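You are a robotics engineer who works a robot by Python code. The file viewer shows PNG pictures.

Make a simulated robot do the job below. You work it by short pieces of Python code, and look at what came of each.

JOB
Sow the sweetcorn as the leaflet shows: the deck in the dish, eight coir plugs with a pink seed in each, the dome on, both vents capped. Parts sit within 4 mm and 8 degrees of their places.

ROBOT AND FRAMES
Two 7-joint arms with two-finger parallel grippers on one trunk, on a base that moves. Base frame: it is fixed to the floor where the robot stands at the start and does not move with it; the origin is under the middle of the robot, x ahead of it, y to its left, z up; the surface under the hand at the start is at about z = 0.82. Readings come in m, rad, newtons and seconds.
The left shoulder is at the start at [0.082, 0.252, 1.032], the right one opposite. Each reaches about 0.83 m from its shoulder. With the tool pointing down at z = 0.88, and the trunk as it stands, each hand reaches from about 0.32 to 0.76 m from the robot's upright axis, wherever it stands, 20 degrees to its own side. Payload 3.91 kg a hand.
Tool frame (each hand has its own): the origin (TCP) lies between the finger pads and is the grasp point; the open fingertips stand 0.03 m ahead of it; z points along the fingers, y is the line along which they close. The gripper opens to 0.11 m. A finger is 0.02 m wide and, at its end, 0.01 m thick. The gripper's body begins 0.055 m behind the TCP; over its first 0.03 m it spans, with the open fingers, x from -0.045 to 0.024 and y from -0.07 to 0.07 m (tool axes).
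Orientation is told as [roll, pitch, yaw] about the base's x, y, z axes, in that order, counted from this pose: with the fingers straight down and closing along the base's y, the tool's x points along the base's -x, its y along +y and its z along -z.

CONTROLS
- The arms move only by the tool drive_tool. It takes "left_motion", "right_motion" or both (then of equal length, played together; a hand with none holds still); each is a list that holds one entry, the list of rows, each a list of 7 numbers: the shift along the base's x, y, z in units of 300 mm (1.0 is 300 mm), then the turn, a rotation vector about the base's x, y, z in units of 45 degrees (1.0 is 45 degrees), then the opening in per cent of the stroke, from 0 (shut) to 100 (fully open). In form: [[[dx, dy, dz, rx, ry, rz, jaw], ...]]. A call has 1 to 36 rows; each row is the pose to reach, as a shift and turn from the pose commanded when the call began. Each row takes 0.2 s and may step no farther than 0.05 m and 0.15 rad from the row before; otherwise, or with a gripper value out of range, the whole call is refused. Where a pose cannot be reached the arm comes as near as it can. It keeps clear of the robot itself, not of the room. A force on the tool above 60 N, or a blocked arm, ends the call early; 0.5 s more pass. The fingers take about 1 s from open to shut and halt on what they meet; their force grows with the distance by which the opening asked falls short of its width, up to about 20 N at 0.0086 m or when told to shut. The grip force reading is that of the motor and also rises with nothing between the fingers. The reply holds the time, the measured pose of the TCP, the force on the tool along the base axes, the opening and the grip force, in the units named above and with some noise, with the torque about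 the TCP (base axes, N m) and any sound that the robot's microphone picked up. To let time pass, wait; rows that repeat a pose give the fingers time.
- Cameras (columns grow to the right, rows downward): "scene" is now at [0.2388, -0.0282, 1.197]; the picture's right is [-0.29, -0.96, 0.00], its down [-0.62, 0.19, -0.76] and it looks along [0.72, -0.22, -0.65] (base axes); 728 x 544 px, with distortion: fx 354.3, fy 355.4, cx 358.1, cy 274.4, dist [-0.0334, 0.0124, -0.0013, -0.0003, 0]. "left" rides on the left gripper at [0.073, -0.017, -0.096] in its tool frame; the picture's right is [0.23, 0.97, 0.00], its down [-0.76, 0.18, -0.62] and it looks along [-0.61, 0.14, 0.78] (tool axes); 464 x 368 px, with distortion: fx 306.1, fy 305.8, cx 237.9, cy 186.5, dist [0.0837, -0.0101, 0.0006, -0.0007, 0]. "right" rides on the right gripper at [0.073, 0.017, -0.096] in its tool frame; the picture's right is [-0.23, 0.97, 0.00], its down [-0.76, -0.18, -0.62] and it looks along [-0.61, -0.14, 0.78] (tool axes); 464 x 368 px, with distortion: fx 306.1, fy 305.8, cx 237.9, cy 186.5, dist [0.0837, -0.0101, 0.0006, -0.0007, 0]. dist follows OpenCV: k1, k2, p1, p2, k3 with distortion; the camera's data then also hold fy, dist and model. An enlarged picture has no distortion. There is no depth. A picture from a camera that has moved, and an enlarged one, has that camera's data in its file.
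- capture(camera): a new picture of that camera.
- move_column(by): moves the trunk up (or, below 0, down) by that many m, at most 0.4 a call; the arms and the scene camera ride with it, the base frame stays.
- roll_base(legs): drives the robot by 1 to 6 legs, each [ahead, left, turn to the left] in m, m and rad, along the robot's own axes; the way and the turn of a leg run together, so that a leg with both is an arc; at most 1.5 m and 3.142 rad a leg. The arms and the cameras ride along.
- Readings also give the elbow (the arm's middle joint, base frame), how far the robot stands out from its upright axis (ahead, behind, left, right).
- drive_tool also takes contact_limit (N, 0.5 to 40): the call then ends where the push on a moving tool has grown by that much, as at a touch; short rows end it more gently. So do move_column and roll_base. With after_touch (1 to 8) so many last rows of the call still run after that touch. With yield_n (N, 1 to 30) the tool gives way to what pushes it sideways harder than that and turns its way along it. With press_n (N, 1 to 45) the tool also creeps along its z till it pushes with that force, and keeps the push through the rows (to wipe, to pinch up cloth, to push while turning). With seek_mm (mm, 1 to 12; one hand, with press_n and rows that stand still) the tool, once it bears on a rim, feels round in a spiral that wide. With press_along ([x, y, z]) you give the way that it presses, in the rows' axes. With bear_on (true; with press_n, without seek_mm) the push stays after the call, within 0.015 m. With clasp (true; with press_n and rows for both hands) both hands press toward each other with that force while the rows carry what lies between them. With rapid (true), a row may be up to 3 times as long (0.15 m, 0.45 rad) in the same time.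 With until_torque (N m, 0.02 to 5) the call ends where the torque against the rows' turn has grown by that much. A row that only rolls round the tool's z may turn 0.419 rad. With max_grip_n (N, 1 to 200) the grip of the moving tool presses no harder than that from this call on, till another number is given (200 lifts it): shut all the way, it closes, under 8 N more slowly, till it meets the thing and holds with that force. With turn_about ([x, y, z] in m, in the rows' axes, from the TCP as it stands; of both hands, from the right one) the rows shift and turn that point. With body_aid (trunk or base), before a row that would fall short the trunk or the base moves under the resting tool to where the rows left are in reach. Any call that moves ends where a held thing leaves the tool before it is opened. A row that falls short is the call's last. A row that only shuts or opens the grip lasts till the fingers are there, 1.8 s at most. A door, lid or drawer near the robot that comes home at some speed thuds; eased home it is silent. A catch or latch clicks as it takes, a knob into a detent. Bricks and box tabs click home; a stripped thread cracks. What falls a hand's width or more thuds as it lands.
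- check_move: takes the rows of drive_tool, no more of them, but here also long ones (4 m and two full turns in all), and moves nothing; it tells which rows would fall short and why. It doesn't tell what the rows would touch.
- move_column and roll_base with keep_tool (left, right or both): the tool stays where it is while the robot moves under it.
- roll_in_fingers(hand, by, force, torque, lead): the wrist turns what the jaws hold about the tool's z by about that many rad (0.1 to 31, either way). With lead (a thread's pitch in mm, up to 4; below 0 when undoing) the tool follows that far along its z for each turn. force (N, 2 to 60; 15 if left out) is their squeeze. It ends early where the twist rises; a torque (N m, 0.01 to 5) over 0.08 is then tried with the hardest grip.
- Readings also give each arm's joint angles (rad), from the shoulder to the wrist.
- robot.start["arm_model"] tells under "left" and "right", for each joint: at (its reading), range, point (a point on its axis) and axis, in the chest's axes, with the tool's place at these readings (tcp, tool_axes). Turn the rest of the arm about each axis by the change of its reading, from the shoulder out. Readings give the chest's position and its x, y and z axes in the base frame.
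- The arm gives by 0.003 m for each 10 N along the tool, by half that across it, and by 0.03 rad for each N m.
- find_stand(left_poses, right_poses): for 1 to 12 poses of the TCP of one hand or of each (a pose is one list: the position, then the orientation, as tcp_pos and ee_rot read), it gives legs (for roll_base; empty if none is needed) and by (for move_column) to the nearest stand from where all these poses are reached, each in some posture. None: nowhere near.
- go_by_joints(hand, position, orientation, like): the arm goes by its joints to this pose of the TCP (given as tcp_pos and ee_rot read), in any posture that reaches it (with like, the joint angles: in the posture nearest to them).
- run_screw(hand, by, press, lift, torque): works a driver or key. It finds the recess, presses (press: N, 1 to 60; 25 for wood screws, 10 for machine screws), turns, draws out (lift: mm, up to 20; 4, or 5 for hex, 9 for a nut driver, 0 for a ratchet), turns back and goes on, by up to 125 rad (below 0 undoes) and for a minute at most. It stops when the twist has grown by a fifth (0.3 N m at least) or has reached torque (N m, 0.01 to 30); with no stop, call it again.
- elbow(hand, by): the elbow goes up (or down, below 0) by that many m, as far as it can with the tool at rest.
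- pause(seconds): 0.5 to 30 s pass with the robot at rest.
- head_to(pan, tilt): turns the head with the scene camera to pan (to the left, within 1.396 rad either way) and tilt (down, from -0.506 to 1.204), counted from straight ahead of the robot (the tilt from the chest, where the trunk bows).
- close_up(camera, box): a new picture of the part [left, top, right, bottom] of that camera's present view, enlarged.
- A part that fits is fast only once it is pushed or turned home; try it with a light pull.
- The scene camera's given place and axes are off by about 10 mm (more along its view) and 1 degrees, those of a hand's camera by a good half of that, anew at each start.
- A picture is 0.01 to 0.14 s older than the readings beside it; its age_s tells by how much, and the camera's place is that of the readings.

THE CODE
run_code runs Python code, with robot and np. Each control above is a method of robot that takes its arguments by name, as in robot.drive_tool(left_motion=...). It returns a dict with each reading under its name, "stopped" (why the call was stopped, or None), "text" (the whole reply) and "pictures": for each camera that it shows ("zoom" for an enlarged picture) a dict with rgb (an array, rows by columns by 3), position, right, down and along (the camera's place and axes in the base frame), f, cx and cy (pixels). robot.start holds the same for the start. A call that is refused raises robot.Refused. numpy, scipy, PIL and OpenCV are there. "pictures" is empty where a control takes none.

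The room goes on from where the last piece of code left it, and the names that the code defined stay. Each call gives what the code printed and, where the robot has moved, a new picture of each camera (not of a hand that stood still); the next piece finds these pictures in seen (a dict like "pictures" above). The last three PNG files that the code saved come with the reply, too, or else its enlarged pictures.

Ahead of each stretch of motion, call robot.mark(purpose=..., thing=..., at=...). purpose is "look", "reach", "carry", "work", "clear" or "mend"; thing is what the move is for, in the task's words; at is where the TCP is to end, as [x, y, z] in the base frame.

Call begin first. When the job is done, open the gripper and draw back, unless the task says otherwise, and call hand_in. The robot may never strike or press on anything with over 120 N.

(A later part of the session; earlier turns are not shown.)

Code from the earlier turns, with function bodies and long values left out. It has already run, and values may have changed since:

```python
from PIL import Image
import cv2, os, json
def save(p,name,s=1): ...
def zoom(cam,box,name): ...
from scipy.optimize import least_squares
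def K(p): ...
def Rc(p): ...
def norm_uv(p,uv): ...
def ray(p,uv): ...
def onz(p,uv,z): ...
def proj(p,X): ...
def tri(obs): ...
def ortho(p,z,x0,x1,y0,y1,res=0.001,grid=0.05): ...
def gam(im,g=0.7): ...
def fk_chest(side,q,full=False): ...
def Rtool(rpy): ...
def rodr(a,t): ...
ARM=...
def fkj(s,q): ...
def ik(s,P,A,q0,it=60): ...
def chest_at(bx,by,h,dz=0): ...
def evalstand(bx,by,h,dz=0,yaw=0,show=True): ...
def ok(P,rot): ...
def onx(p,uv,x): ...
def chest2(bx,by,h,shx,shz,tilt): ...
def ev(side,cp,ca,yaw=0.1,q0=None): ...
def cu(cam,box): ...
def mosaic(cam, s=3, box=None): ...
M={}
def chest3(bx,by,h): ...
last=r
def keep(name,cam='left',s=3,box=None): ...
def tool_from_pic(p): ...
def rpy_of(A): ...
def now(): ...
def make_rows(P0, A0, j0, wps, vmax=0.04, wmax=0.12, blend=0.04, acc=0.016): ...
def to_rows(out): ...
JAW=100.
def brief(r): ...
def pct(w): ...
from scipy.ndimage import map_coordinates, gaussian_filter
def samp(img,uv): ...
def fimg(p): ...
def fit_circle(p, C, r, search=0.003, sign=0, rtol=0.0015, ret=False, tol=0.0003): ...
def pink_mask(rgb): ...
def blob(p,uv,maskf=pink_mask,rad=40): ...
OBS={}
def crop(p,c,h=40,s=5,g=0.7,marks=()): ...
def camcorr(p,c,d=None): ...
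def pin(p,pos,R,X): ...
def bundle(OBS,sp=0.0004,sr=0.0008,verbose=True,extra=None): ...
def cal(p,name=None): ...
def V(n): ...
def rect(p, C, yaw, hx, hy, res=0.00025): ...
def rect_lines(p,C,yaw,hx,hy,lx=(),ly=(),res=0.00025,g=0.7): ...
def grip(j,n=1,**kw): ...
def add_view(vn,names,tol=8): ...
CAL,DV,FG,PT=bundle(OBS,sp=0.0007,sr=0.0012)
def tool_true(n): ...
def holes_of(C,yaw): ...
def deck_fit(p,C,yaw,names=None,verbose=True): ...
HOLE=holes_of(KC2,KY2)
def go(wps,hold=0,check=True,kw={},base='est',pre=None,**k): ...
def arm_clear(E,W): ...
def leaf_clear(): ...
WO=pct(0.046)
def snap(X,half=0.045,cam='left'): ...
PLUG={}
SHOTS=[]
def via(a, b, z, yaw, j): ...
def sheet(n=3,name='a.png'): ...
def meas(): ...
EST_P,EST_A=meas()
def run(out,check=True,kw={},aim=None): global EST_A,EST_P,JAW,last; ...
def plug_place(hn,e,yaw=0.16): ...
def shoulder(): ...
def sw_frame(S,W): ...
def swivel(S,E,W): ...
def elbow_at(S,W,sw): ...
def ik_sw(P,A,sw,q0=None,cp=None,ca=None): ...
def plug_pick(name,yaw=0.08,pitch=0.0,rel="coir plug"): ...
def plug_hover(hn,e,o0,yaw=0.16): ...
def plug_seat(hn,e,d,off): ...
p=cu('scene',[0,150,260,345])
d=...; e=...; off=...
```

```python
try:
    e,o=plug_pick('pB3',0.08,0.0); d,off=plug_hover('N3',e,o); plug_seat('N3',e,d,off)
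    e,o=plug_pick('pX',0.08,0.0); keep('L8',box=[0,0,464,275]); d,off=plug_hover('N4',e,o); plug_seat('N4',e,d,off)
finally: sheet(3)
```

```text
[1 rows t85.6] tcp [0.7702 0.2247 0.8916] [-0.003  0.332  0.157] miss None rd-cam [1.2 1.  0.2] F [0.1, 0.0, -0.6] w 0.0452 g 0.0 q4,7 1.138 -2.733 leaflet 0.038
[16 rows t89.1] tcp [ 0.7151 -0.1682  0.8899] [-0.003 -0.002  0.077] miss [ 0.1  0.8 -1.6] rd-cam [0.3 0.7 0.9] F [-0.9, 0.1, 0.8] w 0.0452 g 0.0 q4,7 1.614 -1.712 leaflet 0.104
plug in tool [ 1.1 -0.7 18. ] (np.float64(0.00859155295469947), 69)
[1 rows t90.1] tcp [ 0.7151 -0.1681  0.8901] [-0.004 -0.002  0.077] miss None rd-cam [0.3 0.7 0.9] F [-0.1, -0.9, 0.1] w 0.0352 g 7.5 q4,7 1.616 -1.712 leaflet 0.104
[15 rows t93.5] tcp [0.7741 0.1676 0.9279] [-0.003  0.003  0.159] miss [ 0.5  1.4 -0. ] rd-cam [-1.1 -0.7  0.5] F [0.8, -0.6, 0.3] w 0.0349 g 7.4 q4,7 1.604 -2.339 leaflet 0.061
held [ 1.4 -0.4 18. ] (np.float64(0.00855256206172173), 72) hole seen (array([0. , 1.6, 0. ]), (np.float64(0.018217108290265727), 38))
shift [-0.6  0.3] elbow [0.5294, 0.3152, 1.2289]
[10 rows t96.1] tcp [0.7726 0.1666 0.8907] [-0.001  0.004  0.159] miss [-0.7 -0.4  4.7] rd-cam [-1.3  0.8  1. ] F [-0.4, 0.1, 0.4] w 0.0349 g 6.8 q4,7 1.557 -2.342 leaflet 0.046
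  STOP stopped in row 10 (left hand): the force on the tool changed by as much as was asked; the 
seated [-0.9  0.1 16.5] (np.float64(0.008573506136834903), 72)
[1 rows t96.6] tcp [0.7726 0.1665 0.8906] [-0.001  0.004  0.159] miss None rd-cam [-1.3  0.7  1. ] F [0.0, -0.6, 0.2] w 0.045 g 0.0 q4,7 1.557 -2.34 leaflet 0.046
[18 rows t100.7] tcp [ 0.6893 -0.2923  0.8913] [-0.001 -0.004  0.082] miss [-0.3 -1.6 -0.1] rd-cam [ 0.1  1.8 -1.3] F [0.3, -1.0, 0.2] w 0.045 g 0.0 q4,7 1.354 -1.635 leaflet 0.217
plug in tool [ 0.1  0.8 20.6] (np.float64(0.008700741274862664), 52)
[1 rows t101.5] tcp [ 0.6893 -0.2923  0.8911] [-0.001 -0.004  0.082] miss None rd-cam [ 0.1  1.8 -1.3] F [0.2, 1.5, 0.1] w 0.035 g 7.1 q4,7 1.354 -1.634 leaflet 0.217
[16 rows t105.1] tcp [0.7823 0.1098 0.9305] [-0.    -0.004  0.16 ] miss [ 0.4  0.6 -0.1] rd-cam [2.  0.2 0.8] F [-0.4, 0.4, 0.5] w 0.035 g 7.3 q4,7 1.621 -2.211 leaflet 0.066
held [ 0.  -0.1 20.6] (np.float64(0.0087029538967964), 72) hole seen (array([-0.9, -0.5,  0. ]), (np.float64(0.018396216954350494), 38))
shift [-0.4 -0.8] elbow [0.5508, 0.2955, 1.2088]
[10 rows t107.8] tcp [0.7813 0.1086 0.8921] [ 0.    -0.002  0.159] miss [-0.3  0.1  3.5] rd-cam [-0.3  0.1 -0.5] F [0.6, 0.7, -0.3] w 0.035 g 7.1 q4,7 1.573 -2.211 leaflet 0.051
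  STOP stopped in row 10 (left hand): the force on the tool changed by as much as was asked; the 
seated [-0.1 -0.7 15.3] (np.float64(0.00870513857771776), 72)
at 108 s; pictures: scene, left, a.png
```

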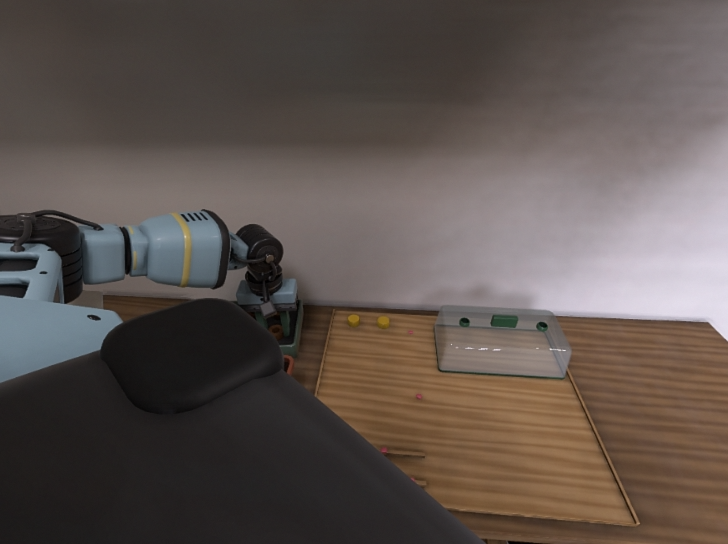

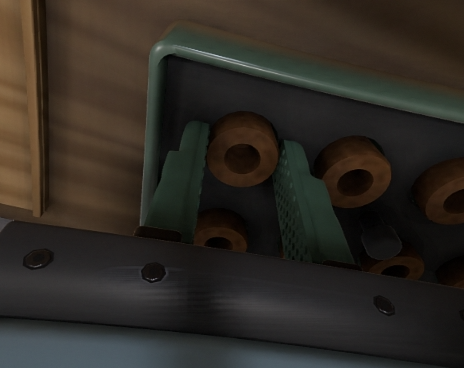

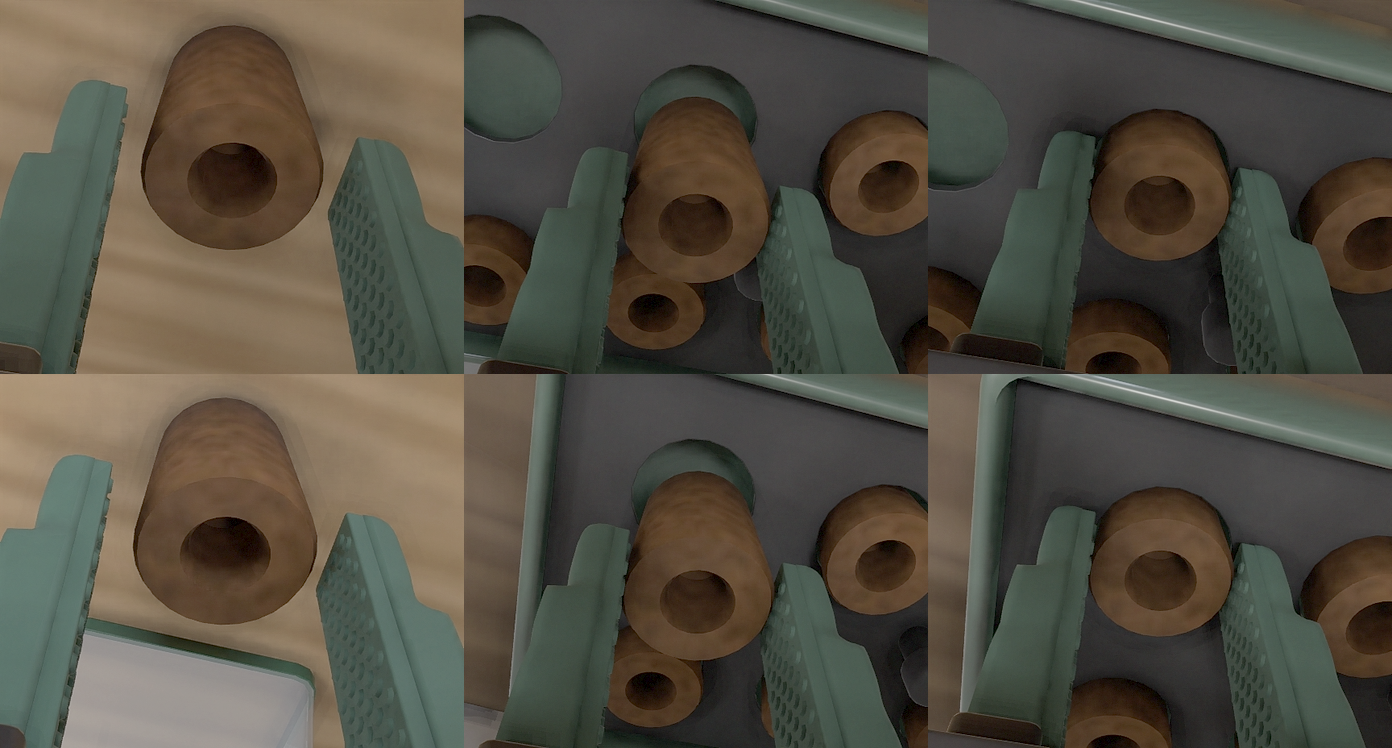

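```python
R0c=V('R0')
for k in ('sA1','sA2','sA3','sB3'): PT[k]=onz(R0c,OBS['R0',k][0],0.8388)
for k in ('sA1','sA2','sA3','sB1','sB2','sB3','s7','s8'): print(k,PT[k])
ims=[rect_lines(R0c,[0.54,-0.12,0.8388],0,0.04,0.11,res=0.00016,g=0.9),rect_lines(V('L0'),[0.54,-0.12,0.8388],0,0.04,0.11,res=0.00016)]
Image.fromarray(np.vstack(ims)).save('a.png')
SH=[]
for X in (PT['s7'],PT['s8'],PT['sB3'],PT['sA3']):
    p=snap(X,0.03,'scene'); SH.append(crop(p,proj(p,X)[0],60,3,0.8))
for n,k in (('L1','s7'),('L2','s7'),('L8','s7'),('L1','s8'),('L6','s8'),('L0','sB1'),('L0','sB2'),('L3','s7')):
    SH.append(crop(M[n],np.clip(proj(V(n),PT[k])[0],0,1300),45,4,0.8))
Image.fromarray(np.vstack([np.hstack(SH[i:i+4]) for i in (0,4,8)])).save('b.png')
```

```text
sA1 [ 0.5168 -0.0521  0.8388]
sA2 [ 0.5198 -0.1438  0.8388]
sA3 [ 0.5213 -0.1876  0.8388]
sB1 [ 0.5617 -0.0507  0.8388]
sB2 [ 0.5631 -0.0958  0.8388]
sB3 [ 0.5648 -0.1423  0.8388]
s7 [ 0.6805 -0.2015  0.8308]
s8 [ 0.8495 -0.1838  0.829 ]
at 108 s; pictures: a.png, b.png
```

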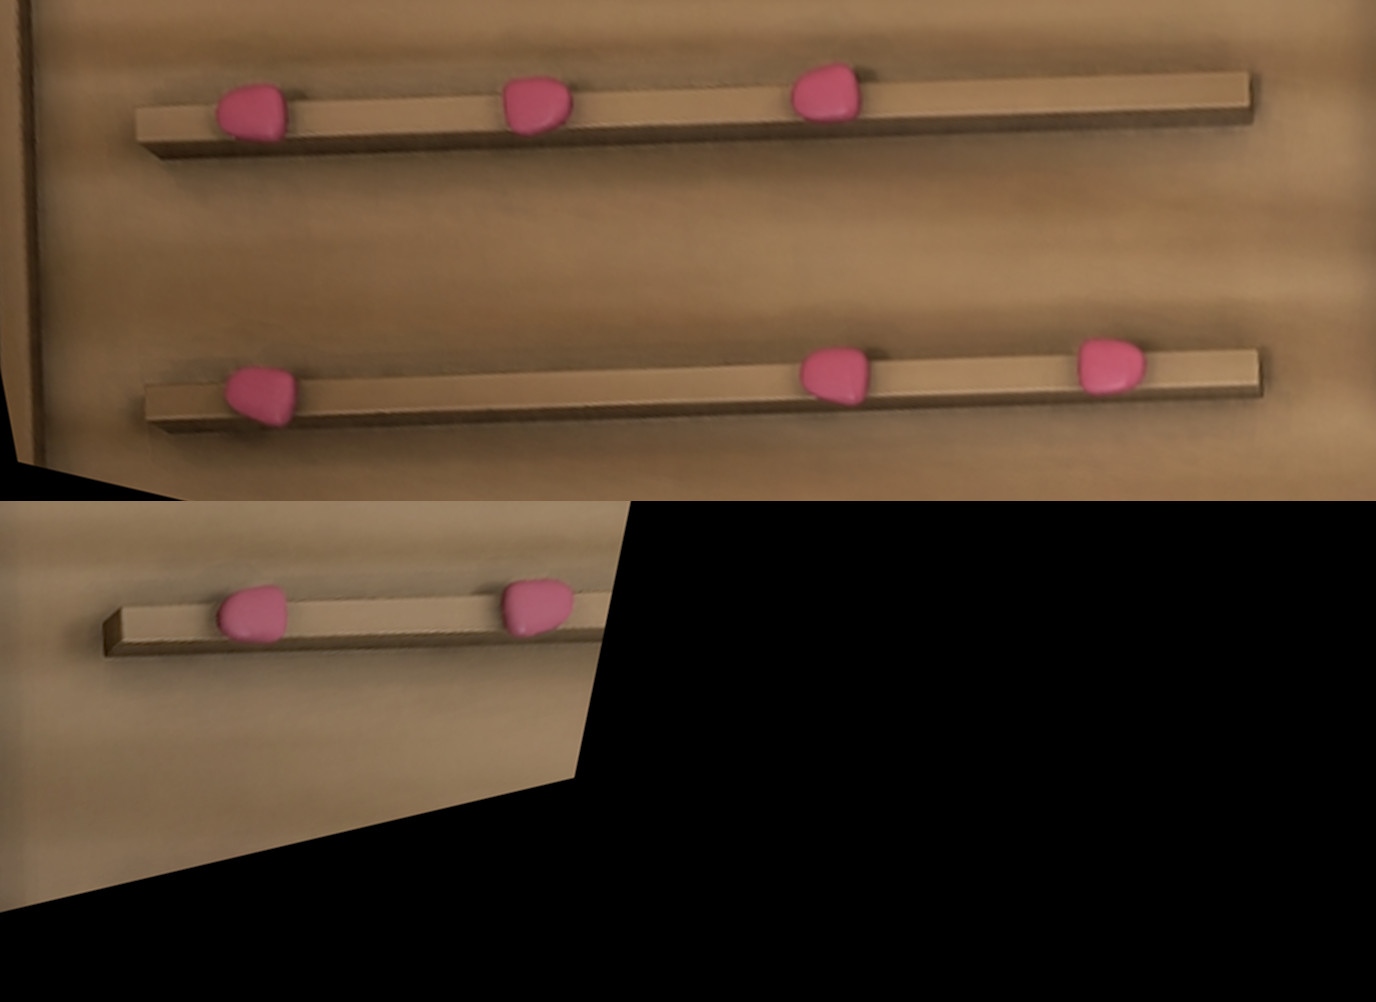

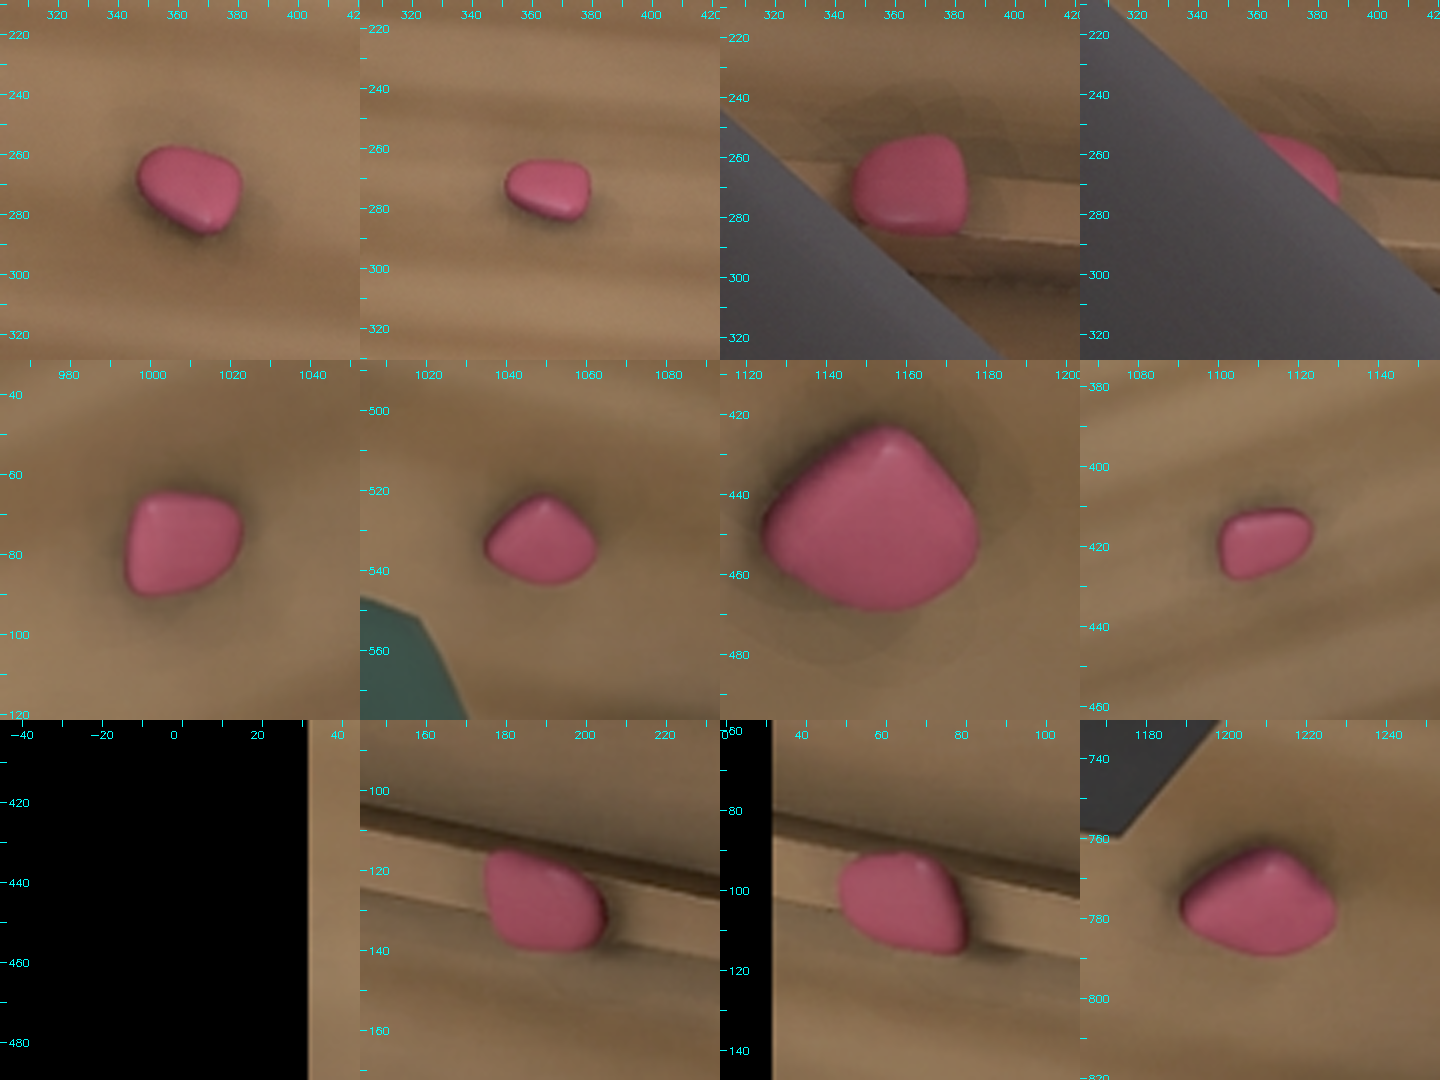

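```python
sc6=snap(PT['s8'],0.03,'scene'); sc7=snap(PT['s7'],0.03,'scene')
ims=[rect_lines(p_,PT[k],0,0.012,0.012,(0,),(0,),res=0.00007,g=0.9) for p_,k in ((V('L1'),'s7'),(V('R0'),'s7'),(V('L1'),'s8'),(V('R0'),'s8'))]
Image.fromarray(np.hstack(ims)).save('a.png')
DMC=(PT['vL']+PT['vR'])/2; print(DMC,PT['vL']-PT['vR'])
keep('S5','scene',5,[420,290,590,390])
ims=[rect_lines(V(n),[DMC[0],DMC[1],z],0,0.09,0.15,(-0.066,0.066),(-0.126,0.126),res=0.00045,g=0.9) for z in (0.827,0.905) for n in ('L1','R0','S5')]
Image.fromarray(np.vstack([np.hstack([ims[i],ims[i+3]]) for i in range(3)])).save('b.png')
```

```text
[ 0.814  -0.3646  0.9133] [-0.0006  0.1526 -0.0032]
at 108 s; pictures: a.png, b.png
```

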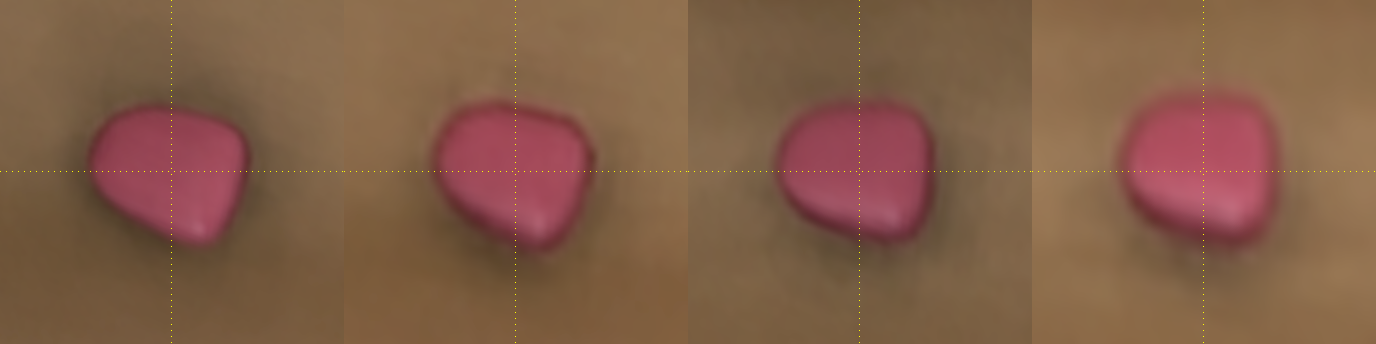

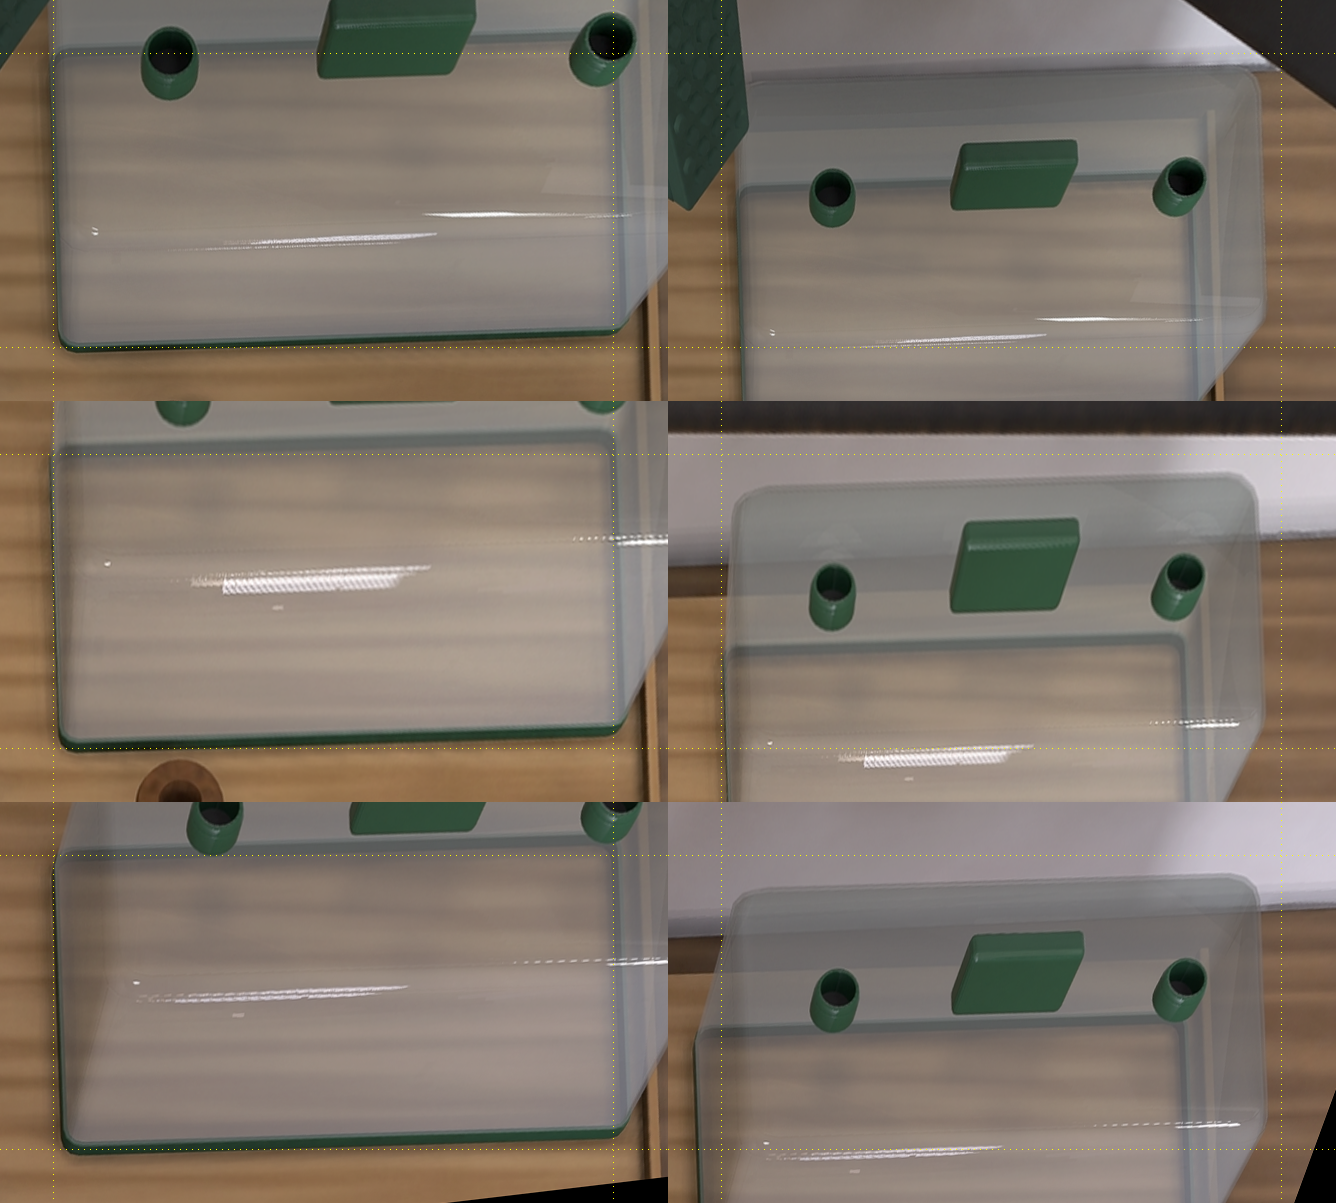

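```python
ZT=0.8268   # tray floor, to be felt
def seed_see(X,zc,half=0.03,store=True):
    p=snap(X,half); uv=proj(p,X)[0]; b=blob(p,uv,rad=120)
    if store: SHOTS.append(gam(p['rgb'],0.7))
    if b is None: return None,p
    v,u=np.nonzero(b[1]); n=np.stack([(u-p['cx'])/p['f'],(v-p['cy'])/p['f'],np.ones(len(u))],1)@Rc(p).T
    W=p['position']+n*((zc-p['position'][2])/n[:,2])[:,None]
    return W,p
def seed_hover(name,yaw,zs,rel,jo=0.026,relw=0.045):
    X=PT[name]; P,A=EST_P.copy(),EST_A.copy(); o0=rpy_of(A); o=np.array([0,0,yaw])
    if rel:
        robot.mark(purpose="clear",thing=rel,at=[float(v) for v in P]); grip(pct(relw))
    robot.mark(purpose="reach",thing="pink seed",at=[float(X[0]),float(X[1]),zs+0.03])
    zc=0.955 if X[0]<0.72 else 0.945
    v=via(P,X,0.958,(o0+o)/2,pct(jo))
    if v and X[0]<0.6: v=[([0.745,-0.005,0.958],(2*o0+o)/3,pct(jo)),([0.64,X[1]-0.01,0.93],(o0+2*o)/3,pct(jo))]; zc=0.90
    go([([P[0],P[1],0.95],o0,JAW)]+v+[([X[0],X[1],zc-0.02 if X[0]>0.6 else zc],o,pct(jo)),([X[0],X[1],zs+0.03+0.011],o,pct(jo))],acc=0.012,blend=0.03)
    W,p=seed_see(np.r_[X[:2],zs+0.002],zs+0.0022); P,A=now(); L=(W-P)@A
    c=np.array([np.median(L[:,0])*0.5+0.25*(np.percentile(L[:,0],0.5)+np.percentile(L[:,0],99.5)),(np.percentile(L[:,1],0.3)+np.percentile(L[:,1],99.7))/2,np.mean(L[:,2])])
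    print('seed in tool mm',(c*1000).round(1),'extent',(np.ptp(L[:,:2],axis=0)*1000).round(1),'world',(P+A@c).round(4),X)
    return A@c+P-np.r_[P[:2],0]
try: sd=seed_hover('s7',-0.33,ZT,"coir plug")
finally: sheet(1)
print(sd)
```

```text
[1 rows t108.5] tcp [0.7813 0.1085 0.892 ] [ 0.    -0.003  0.159] miss None rd-cam [-0.4  0.1 -0.4] F [-0.1, 0.2, -0.2] w 0.045 g 0.1 q4,7 1.573 -2.211 leaflet 0.051
[14 rows t111.6] tcp [ 0.681 -0.202  0.866] [-0.001 -0.001 -0.33 ] miss [ 0.5 -0.6 -1.8] rd-cam [-0.8  1.9 -0.3] F [-1.0, -0.2, -0.1] w 0.0263 g 0.0 q4,7 1.62 -2.032 leaflet 0.127
seed in tool mm [-0.9  0.6 37.2] extent [ 9.6 10.9] world [ 0.6825 -0.2028  0.829 ] [ 0.6805 -0.2015  0.8308]
[0.001  0.0002 0.829 ]
at 112 s; pictures: scene, left, a.png
```

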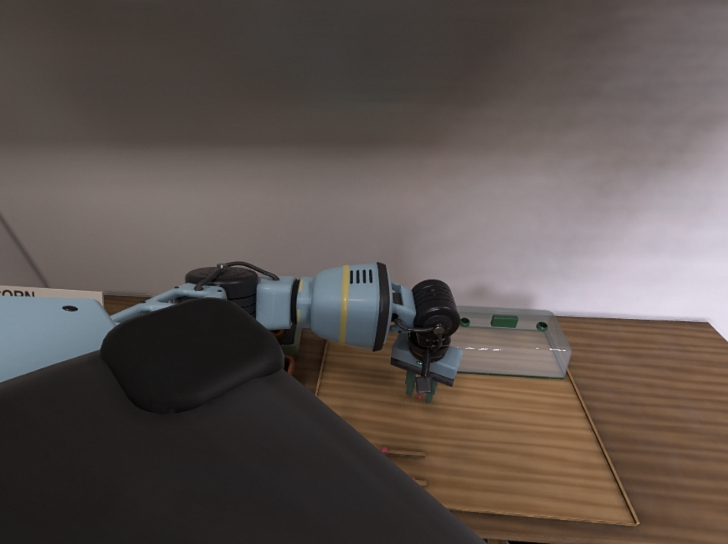

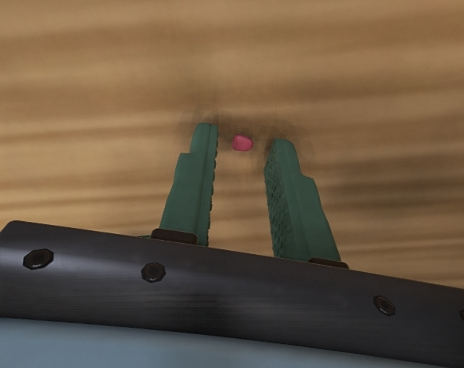

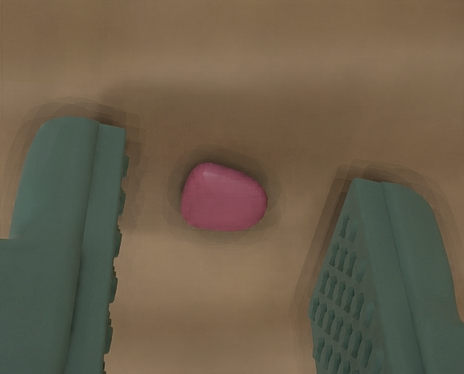

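```python
def seed_touch(sd,zs):
    P=EST_P.copy()
    go([([P[0]+sd[0],P[1]+sd[1],P[2]-0.004],None,JAW),([P[0]+sd[0],P[1]+sd[1],zs+0.03-0.003],None,JAW)],vmax=0.0022,acc=0.003,blend=0.002,kw=dict(contact_limit=2))
    P,A=now(); W,p=seed_see(P+A@[0,0,0.028],P[2]-0.028); L=(W-P)@A
    print('seed at touch',((np.percentile(L,0.3,axis=0)+np.percentile(L,99.7,axis=0))*500).round(1),'extent',(np.ptp(L[:,:2],axis=0)*1000).round(1))
try:
    seed_touch(sd,ZT)
    q=snap(PT['s7'],0.04,'scene'); SHOTS.append(gam(q['rgb']))
finally: sheet(2)
```

```text
[7 rows t113.5] tcp [ 0.6801 -0.202   0.858 ] [-0.    -0.001 -0.329] miss [-1.7 -0.6  4.2] rd-cam [-0.3  1.4  0.1] F [0.3, -0.2, 0.6] w 0.0263 g 0.1 q4,7 1.6 -2.039 leaflet 0.127
  STOP stopped in row 7 (left hand): the force on the tool changed by as much as was asked; the c
seed at touch [ 0.6  0.6 28. ] extent [ 9.6 10.7]
at 113 s; pictures: scene, left, a.png
```

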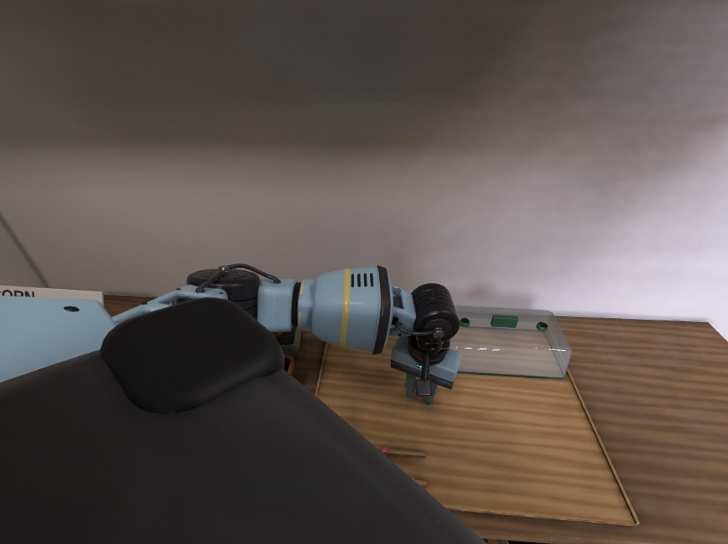

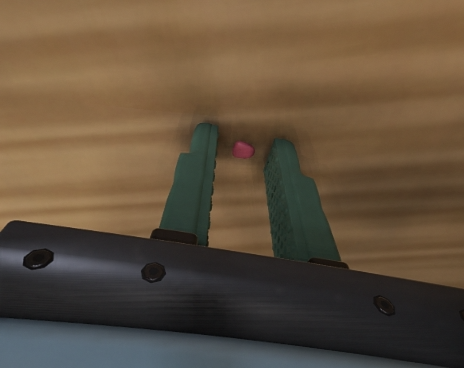

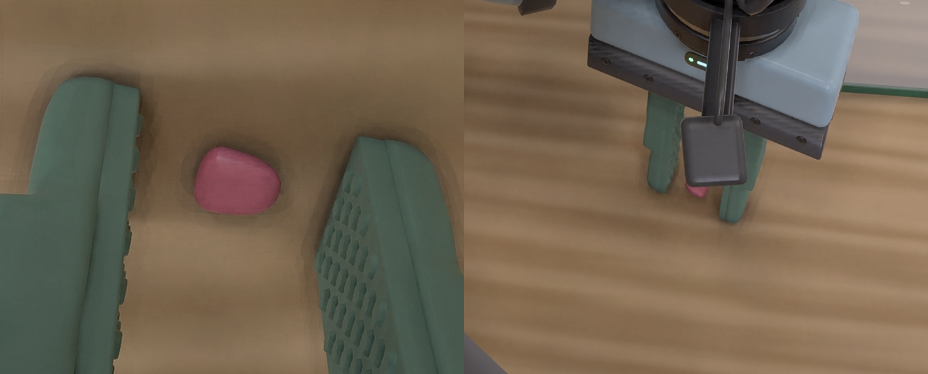

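```python
def seed_held():
    P,A=now(); X=P+A@[0,0,0.028]; p=snap(X,0.025); SHOTS.append(gam(p['rgb'],0.65)); b=blob(p,proj(p,X)[0],rad=110)
    if b is None: print('no seed in the fingers'); return None
    v,u=np.nonzero(b[1]); n=np.stack([(u-p['cx'])/p['f'],(v-p['cy'])/p['f'],np.ones(len(u))],1)@Rc(p).T@A; o=A.T@(p['position']-P)
    L=o+n*((0.0278-o[2])/n[:,2])[:,None]; c=(np.percentile(L,0.3,axis=0)+np.percentile(L,99.7,axis=0))/2
    print('seed held at',(c*1000).round(1),'extent',(np.ptp(L[:,:2],axis=0)*1000).round(1)); return np.array([c[0],0,0.0278])
grip(0,max_grip_n=5)
es=seed_held(); sheet(1)
```

```text
[1 rows t115.0] tcp [ 0.6801 -0.202   0.8581] [-0.    -0.001 -0.329] miss None rd-cam [-0.2  1.4  0.2] F [-0.4, -0.5, -0.4] w 0.0097 g 5.7 q4,7 1.6 -2.039 leaflet 0.127
seed held at [ 0.7  0.2 27.8] extent [9.4 8.7]
at 115 s; pictures: scene, left, a.png
```

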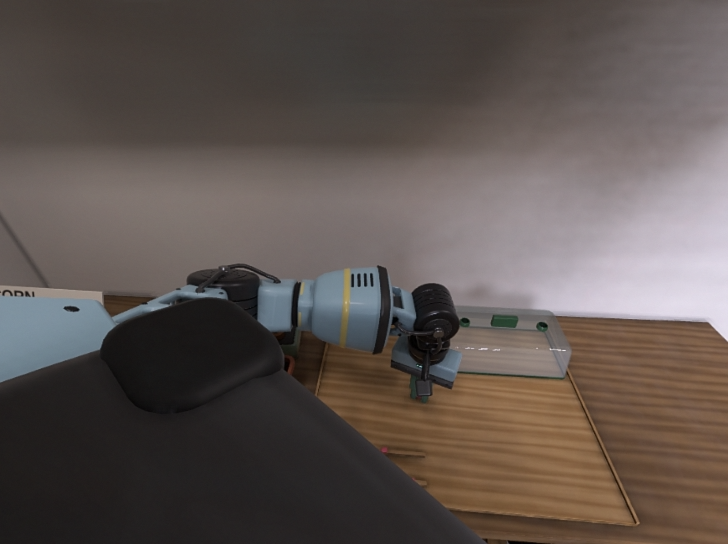

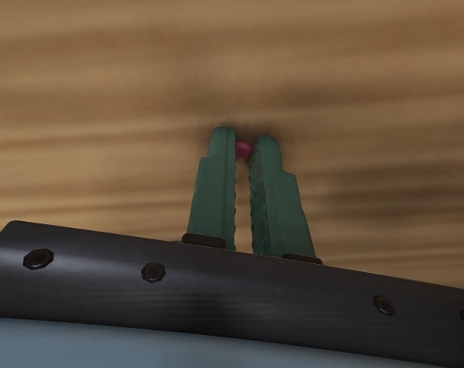

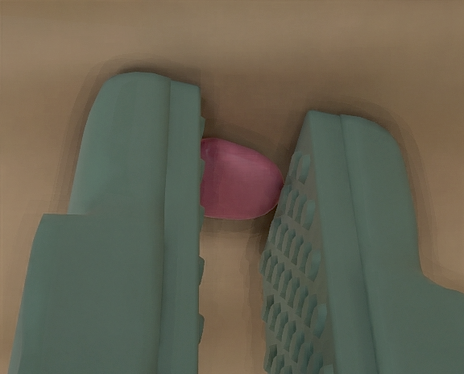

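```python
ZPT=0.8716
def hole_fit(p,C,r=0.00865,search=0.003):
    # fixed-radius fit on the arcs that are not hidden by fingers or seed
    img=fimg(p); th=np.linspace(0,2*np.pi,120,endpoint=False); C=np.array(C,float)
    rs=np.arange(r-search,r+search,0.0001)
    X=C+np.stack([np.outer(np.cos(th),rs),np.outer(np.sin(th),rs),np.zeros((len(th),len(rs)))],-1)
    uv=proj(p,X.reshape(-1,3)); v=samp(img,uv).reshape(len(th),len(rs),3)
    H,W=img.shape[:2]; ins=((uv[:,0]>1)&(uv[:,0]<W-2)&(uv[:,1]>1)&(uv[:,1]<H-2)).reshape(len(th),-1)
    brown=(v[...,0]>v[...,1]*1.03)&(v[...,1]>v[...,2]*1.02)&ins
    g=gaussian_filter(np.gradient(v,axis=1).sum(2),(0.5,1.5),mode=('wrap','nearest'))
    from scipy.ndimage import minimum_filter
    okm=minimum_filter(brown.astype(np.uint8),size=(1,11),mode='nearest')>0
    g=np.where(okm,g,0); k=g.argmax(1); gm=g.max(1); sel=gm>0.3*np.percentile(gm,90)
    E=np.stack([rs[k]*np.cos(th),rs[k]*np.sin(th)],1)[sel]
    if len(E)<12: return None
    gx=np.arange(-0.003,0.00301,0.0001); G=np.stack(np.meshgrid(gx,gx),-1).reshape(-1,2)
    sc=np.exp(-((np.linalg.norm(E[None]-G[:,None],axis=2)-r)/0.0002)**2).sum(1); c=G[sc.argmax()]
    inl=np.abs(np.linalg.norm(E-c,axis=1)-r)<0.0003
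    c=least_squares(lambda c:(np.linalg.norm(E[inl]-c,axis=1)-r)*1000,c).x
    return C+[c[0],c[1],0],int(inl.sum())
def mark_circle(p,C,r,g=0.6):
    im=np.ascontiguousarray(gam(p['rgb'],g)); th=np.linspace(0,2*np.pi,24,endpoint=False)
    for u in proj(p,C+r*np.stack([np.cos(th),np.sin(th),0*th],1)): cv2.circle(im,(int(round(u[0])),int(round(u[1]))),1,(255,255,0),-1)
    return im
def seed_carry(hn,es,yaw=0.16,pitch=0.0):
    Hh=np.r_[PLUG[hn][:2],ZPT]; P=EST_P.copy(); o0=rpy_of(EST_A); o=np.array([0,pitch,yaw]); off=Rtool(o)@es
    gap=0.0022+0.002+0.01*np.sin(pitch)    # seed's middle above the plug's top at release
    T_=Hh+[0,0,gap]-off
    robot.mark(purpose="carry",thing="pink seed",at=[float(v) for v in T_])
    if P[0]<0.6: v=[([P[0],P[1],P[2]+0.03],o0,0),([0.64,P[1]-0.01,0.93],(2*o0+o)/3,0),([0.75,-0.005,0.955],(o0+2*o)/3,0)]
    else: v=[([P[0],P[1],0.92 if P[0]<0.72 else 0.93],o0,0)]+(via(P,T_,0.955,(o0+o)/2,0) or [([P[0]+(T_[0]-P[0])*0.5,(P[1]+T_[1])/2,0.95],(o0+o)/2,0)])
    go(v+[([T_[0],T_[1],0.948],o,0),(T_+[0,0,0.013],o,0)],acc=0.012,blend=0.03)
    assert last['left_width']>0.007
    e2=seed_held(); assert e2 is not None
    P,A=now(); p=snap(Hh+P-EST_P,0.04); f=hole_fit(p,Hh+P-EST_P); SHOTS.append(mark_circle(p,f[0],0.00865))
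    d=f[0]-(P+A@e2); print('hole fit',f[1],'vs map',((f[0]+EST_P-P-Hh)*1000).round(1),'shift',(d[:2]*1000).round(1))
    assert f[1]>=25 and np.linalg.norm(d[:2])<0.004
    return d,T_,e2
def seed_drop(hn,d,T_,e2):
    P=EST_P.copy()
    go([([P[0]+0.85*d[0],P[1]+0.85*d[1],T_[2]],None,0)],vmax=0.006,acc=0.005)
    P,A=now(); X=np.r_[(P+A@e2)[:2],ZPT+P[2]-EST_P[2]]; p=snap(X,0.03); f=hole_fit(p,X)
    SHOTS.append(mark_circle(p,f[0] if f else X,0.00865)); print('at release: hole minus seed',None if f is None else (((f[0]-X)*1000).round(1),f[1]))
    return None if f is None else (f[0]-X,f[1])
try:
    d,T_,e2=seed_carry('F1',es,0.22); chk=seed_drop('F1',d,T_,e2)
finally: sheet(3)
```

```text
[18 rows t119.0] tcp [0.8174 0.2905 0.9151] [-0.003  0.002  0.223] miss [-0.9 -0.5 -1.5] rd-cam [-0.9 -1.5 -0.4] F [0.5, 0.3, 0.0] w 0.0098 g 5.0 q4,7 1.136 -2.752 leaflet 0.045
seed held at [ 2.6  0.2 27.8] extent [5.6 7.9]
hole fit 50 vs map [-0.4  0.3  0. ] shift [1.8 1. ]
[4 rows t120.1] tcp [0.8197 0.2926 0.9045] [-0.002  0.002  0.221] miss [0.  0.8 0.9] rd-cam [ 0.8 -0.1 -0.1] F [1.4, -0.2, 0.0] w 0.0098 g 4.7 q4,7 1.101 -2.768 leaflet 0.040
at release: hole minus seed (array([-0.8, -0.1,  0. ]), 31)
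at 120 s; pictures: scene, left, a.png
```

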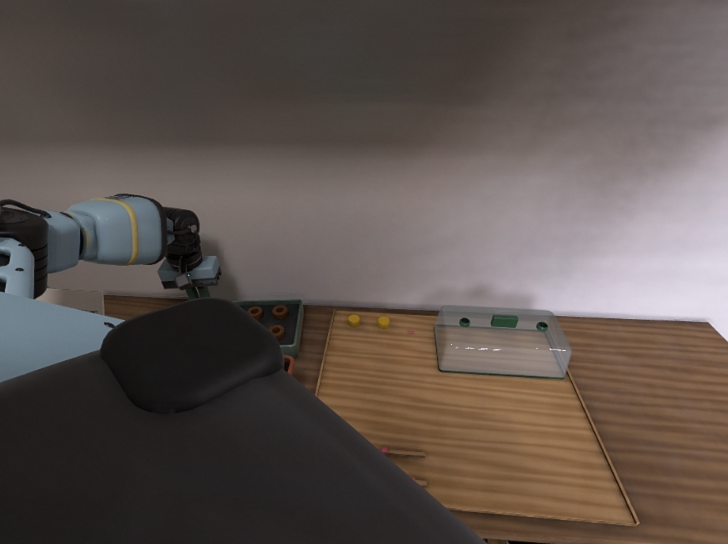

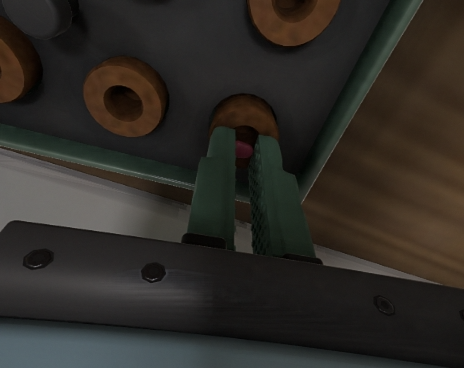

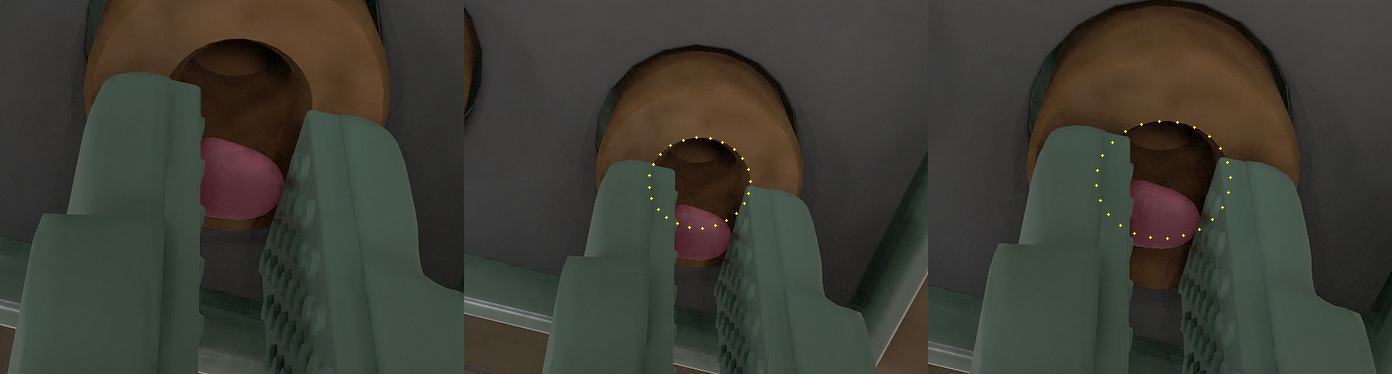

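```python
def pink_mask(rgb):
    f=cv2.GaussianBlur(rgb.astype(np.float32),(0,0),1.2)+0.5; return (f[...,0]>1.4*f[...,1])&(f[...,2]>0.98*f[...,1])&(f[...,0]>15)
def blob(p,uv,maskf=None,rad=40):
    m=(maskf or pink_mask)(p['rgb']).astype(np.uint8)
    n,lab,stt,cen=cv2.connectedComponentsWithStats(m)
    c=[(-stt[i,4],i) for i in range(1,n) if stt[i,4]>60 and np.linalg.norm(cen[i]-uv)<rad]
    if not c: return None
    i=min(c)[1]; return cen[i],lab==i
e2=seed_held()
P,A=now(); X=np.r_[(P+A@e2)[:2],ZPT+P[2]-EST_P[2]]; p=snap(X,0.03); f=hole_fit(p,X+[-0.002,0,0]); d=f[0]-X; print(d,f[1])
robot.mark(purpose="mend",thing="pink seed",at=[float(v) for v in EST_P+d])
chk=seed_drop('F1',d/0.85*0.95,T_,e2)
sheet(3)
```

```text
seed held at [ 0.7  0.4 27.8] extent [9.7 9.6]
[-0.0026 -0.0005  0.    ] 30
[1 rows t120.6] tcp [0.8176 0.2911 0.9037] [-0.002  0.002  0.222] miss [ 0.4 -0.4  0.1] rd-cam [-0.2  1.3 -0.7] F [-0.5, -0.1, 0.4] w 0.0098 g 4.8 q4,7 1.119 -2.759 leaflet 0.039
at release: hole minus seed (array([-0.1,  0. ,  0. ]), 31)
at 121 s; pictures: scene, a.png
```

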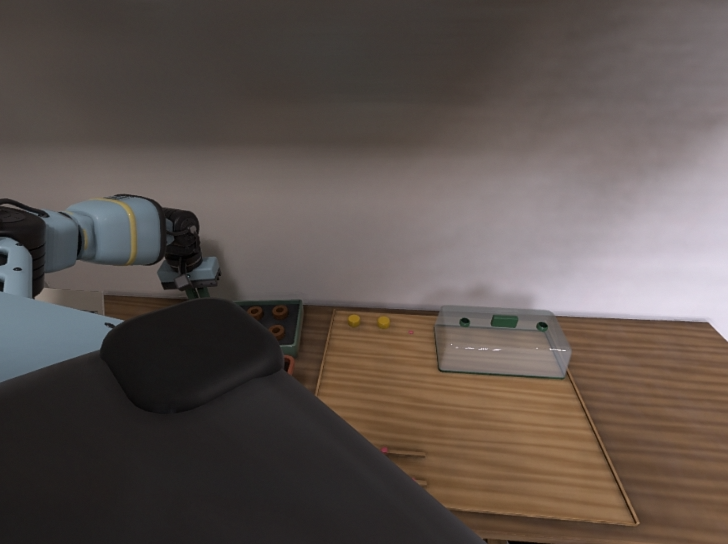

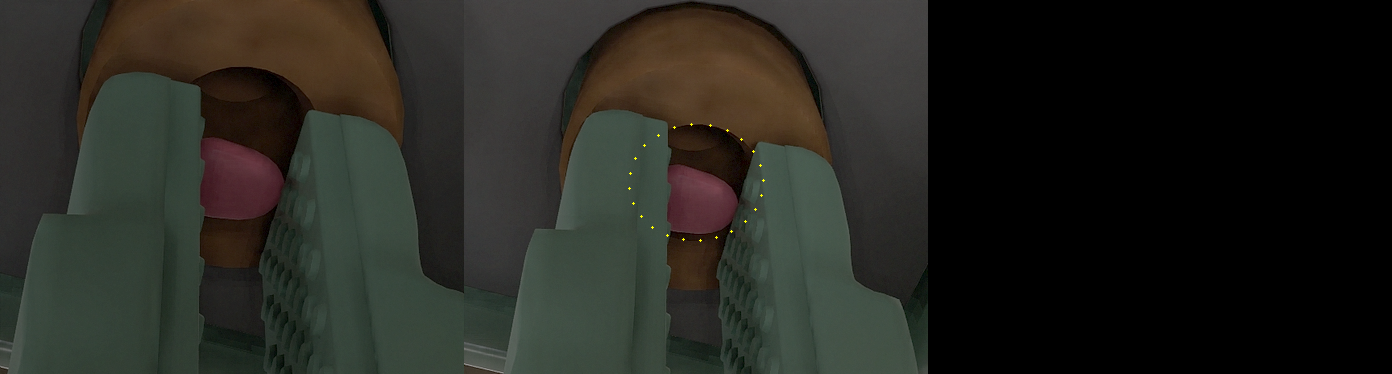

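```python
def seed_release(hn):
    robot.mark(purpose="clear",thing="pink seed",at=[float(v) for v in EST_P])
    grip(pct(0.024))
    P,A=now(); X=np.r_[PLUG[hn][:2],ZPT]+P-EST_P; p=snap(X,0.03); SHOTS.append(gam(p['rgb'],0.55))
    print('pink pixels in view',int(pink_mask(p['rgb']).sum())); return p
p=seed_release('F1'); sheet(1)
```

```text
[1 rows t121.2] tcp [0.8176 0.291  0.9036] [-0.002  0.004  0.222] miss None rd-cam [-0.1  1.3 -0.7] F [0.1, -0.2, 0.6] w 0.0238 g 0.2 q4,7 1.119 -2.759 leaflet 0.039
pink pixels in view 530
at 121 s; pictures: scene, left, a.png
```

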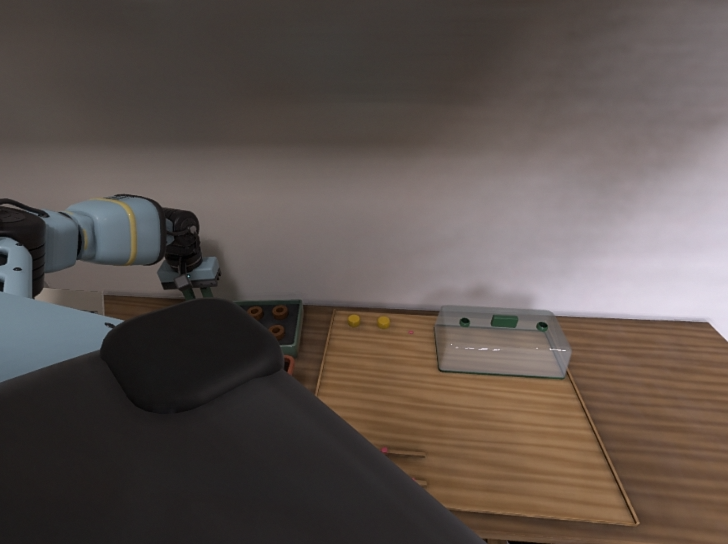

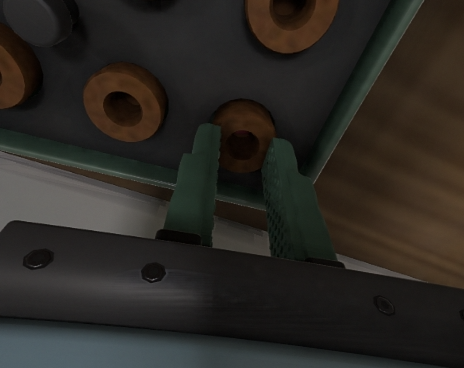

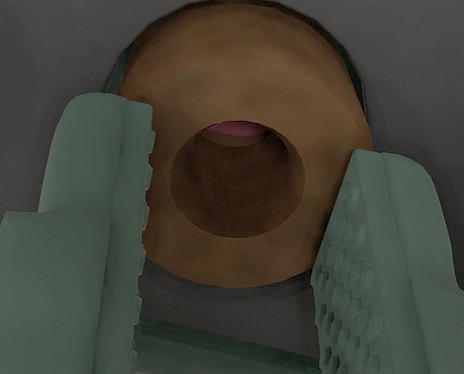

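```python
ZT=0.828; ZR=0.836
def seed_pick(name,yaw,zs):
    sd=seed_hover(name,yaw,zs,None,jo=0.024)
    assert np.linalg.norm(sd[:2])<0.004 and leaf_clear()>0.025
    seed_touch(sd,zs)
    assert last['stopped'] and abs(EST_P[2]-zs-0.03)<0.003
    grip(0,max_grip_n=5); es=seed_held()
    assert 0.0075<last['left_width']<0.012 and es is not None
    return es
try:
    es=seed_pick('sB3',0.12,ZR)
    d,T_,e2=seed_carry('F2',es,0.16); chk=seed_drop('F2',d,T_,e2)
finally: sheet(3)
```

```text
[19 rows t125.4] tcp [ 0.5657 -0.1428  0.8774] [ 0.005 -0.006  0.119] miss [ 0.9 -0.4  0.4] rd-cam [1.  1.7 0.5] F [0.4, 0.4, -1.2] w 0.0238 g 0.1 q4,7 2.126 -1.262 leaflet 0.064
seed in tool mm [ 0.9  0.9 39. ] extent [ 9.3 10.7] world [ 0.5643 -0.1427  0.8382] [ 0.5648 -0.1423  0.8388]
[7 rows t127.4] tcp [ 0.5649 -0.1411  0.866 ] [ 0.005 -0.004  0.119] miss [0.7 0.4 3. ] rd-cam [-1.2 -0.8  1.6] F [0.2, -0.5, 0.9] w 0.0236 g 0.1 q4,7 2.108 -1.269 leaflet 0.065
  STOP stopped in row 7 (left hand): the force on the tool changed by as much as was asked; the c
seed at touch [ 0.4 -0.2 28. ] extent [ 9.3 10.2]
[1 rows t128.8] tcp [ 0.565  -0.1413  0.8661] [ 0.005 -0.004  0.119] miss None rd-cam [-1.1 -0.7  1.6] F [0.4, -0.3, 0.7] w 0.0103 g 3.8 q4,7 2.108 -1.269 leaflet 0.065
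seed held at [ 0.6  0.4 27.8] extent [ 9.2 10.1]
[18 rows t132.7] tcp [0.8241 0.2331 0.9169] [-0.004 -0.003  0.158] miss [-1.6  0.5  0.3] rd-cam [ 0.   0.8 -0.5] F [0.2, -0.2, -0.8] w 0.0102 g 4.2 q4,7 1.241 -2.648 leaflet 0.051
seed held at [ 0.6  0.4 27.8] extent [ 9.6 10. ]
hole fit 50 vs map [-0.5  0.3  0. ] shift [-0.1  0.2]
[4 rows t133.8] tcp [0.826  0.2339 0.9036] [-0.003 -0.003  0.158] miss [0.8 1.  0. ] rd-cam [ 0.1  1.2 -0.3] F [-0.4, 0.0, 0.3] w 0.0102 g 3.5 q4,7 1.22 -2.655 leaflet 0.044
at release: hole minus seed (array([-0.3,  0.2,  0. ]), 34)
at 134 s; pictures: scene, left, a.png
```

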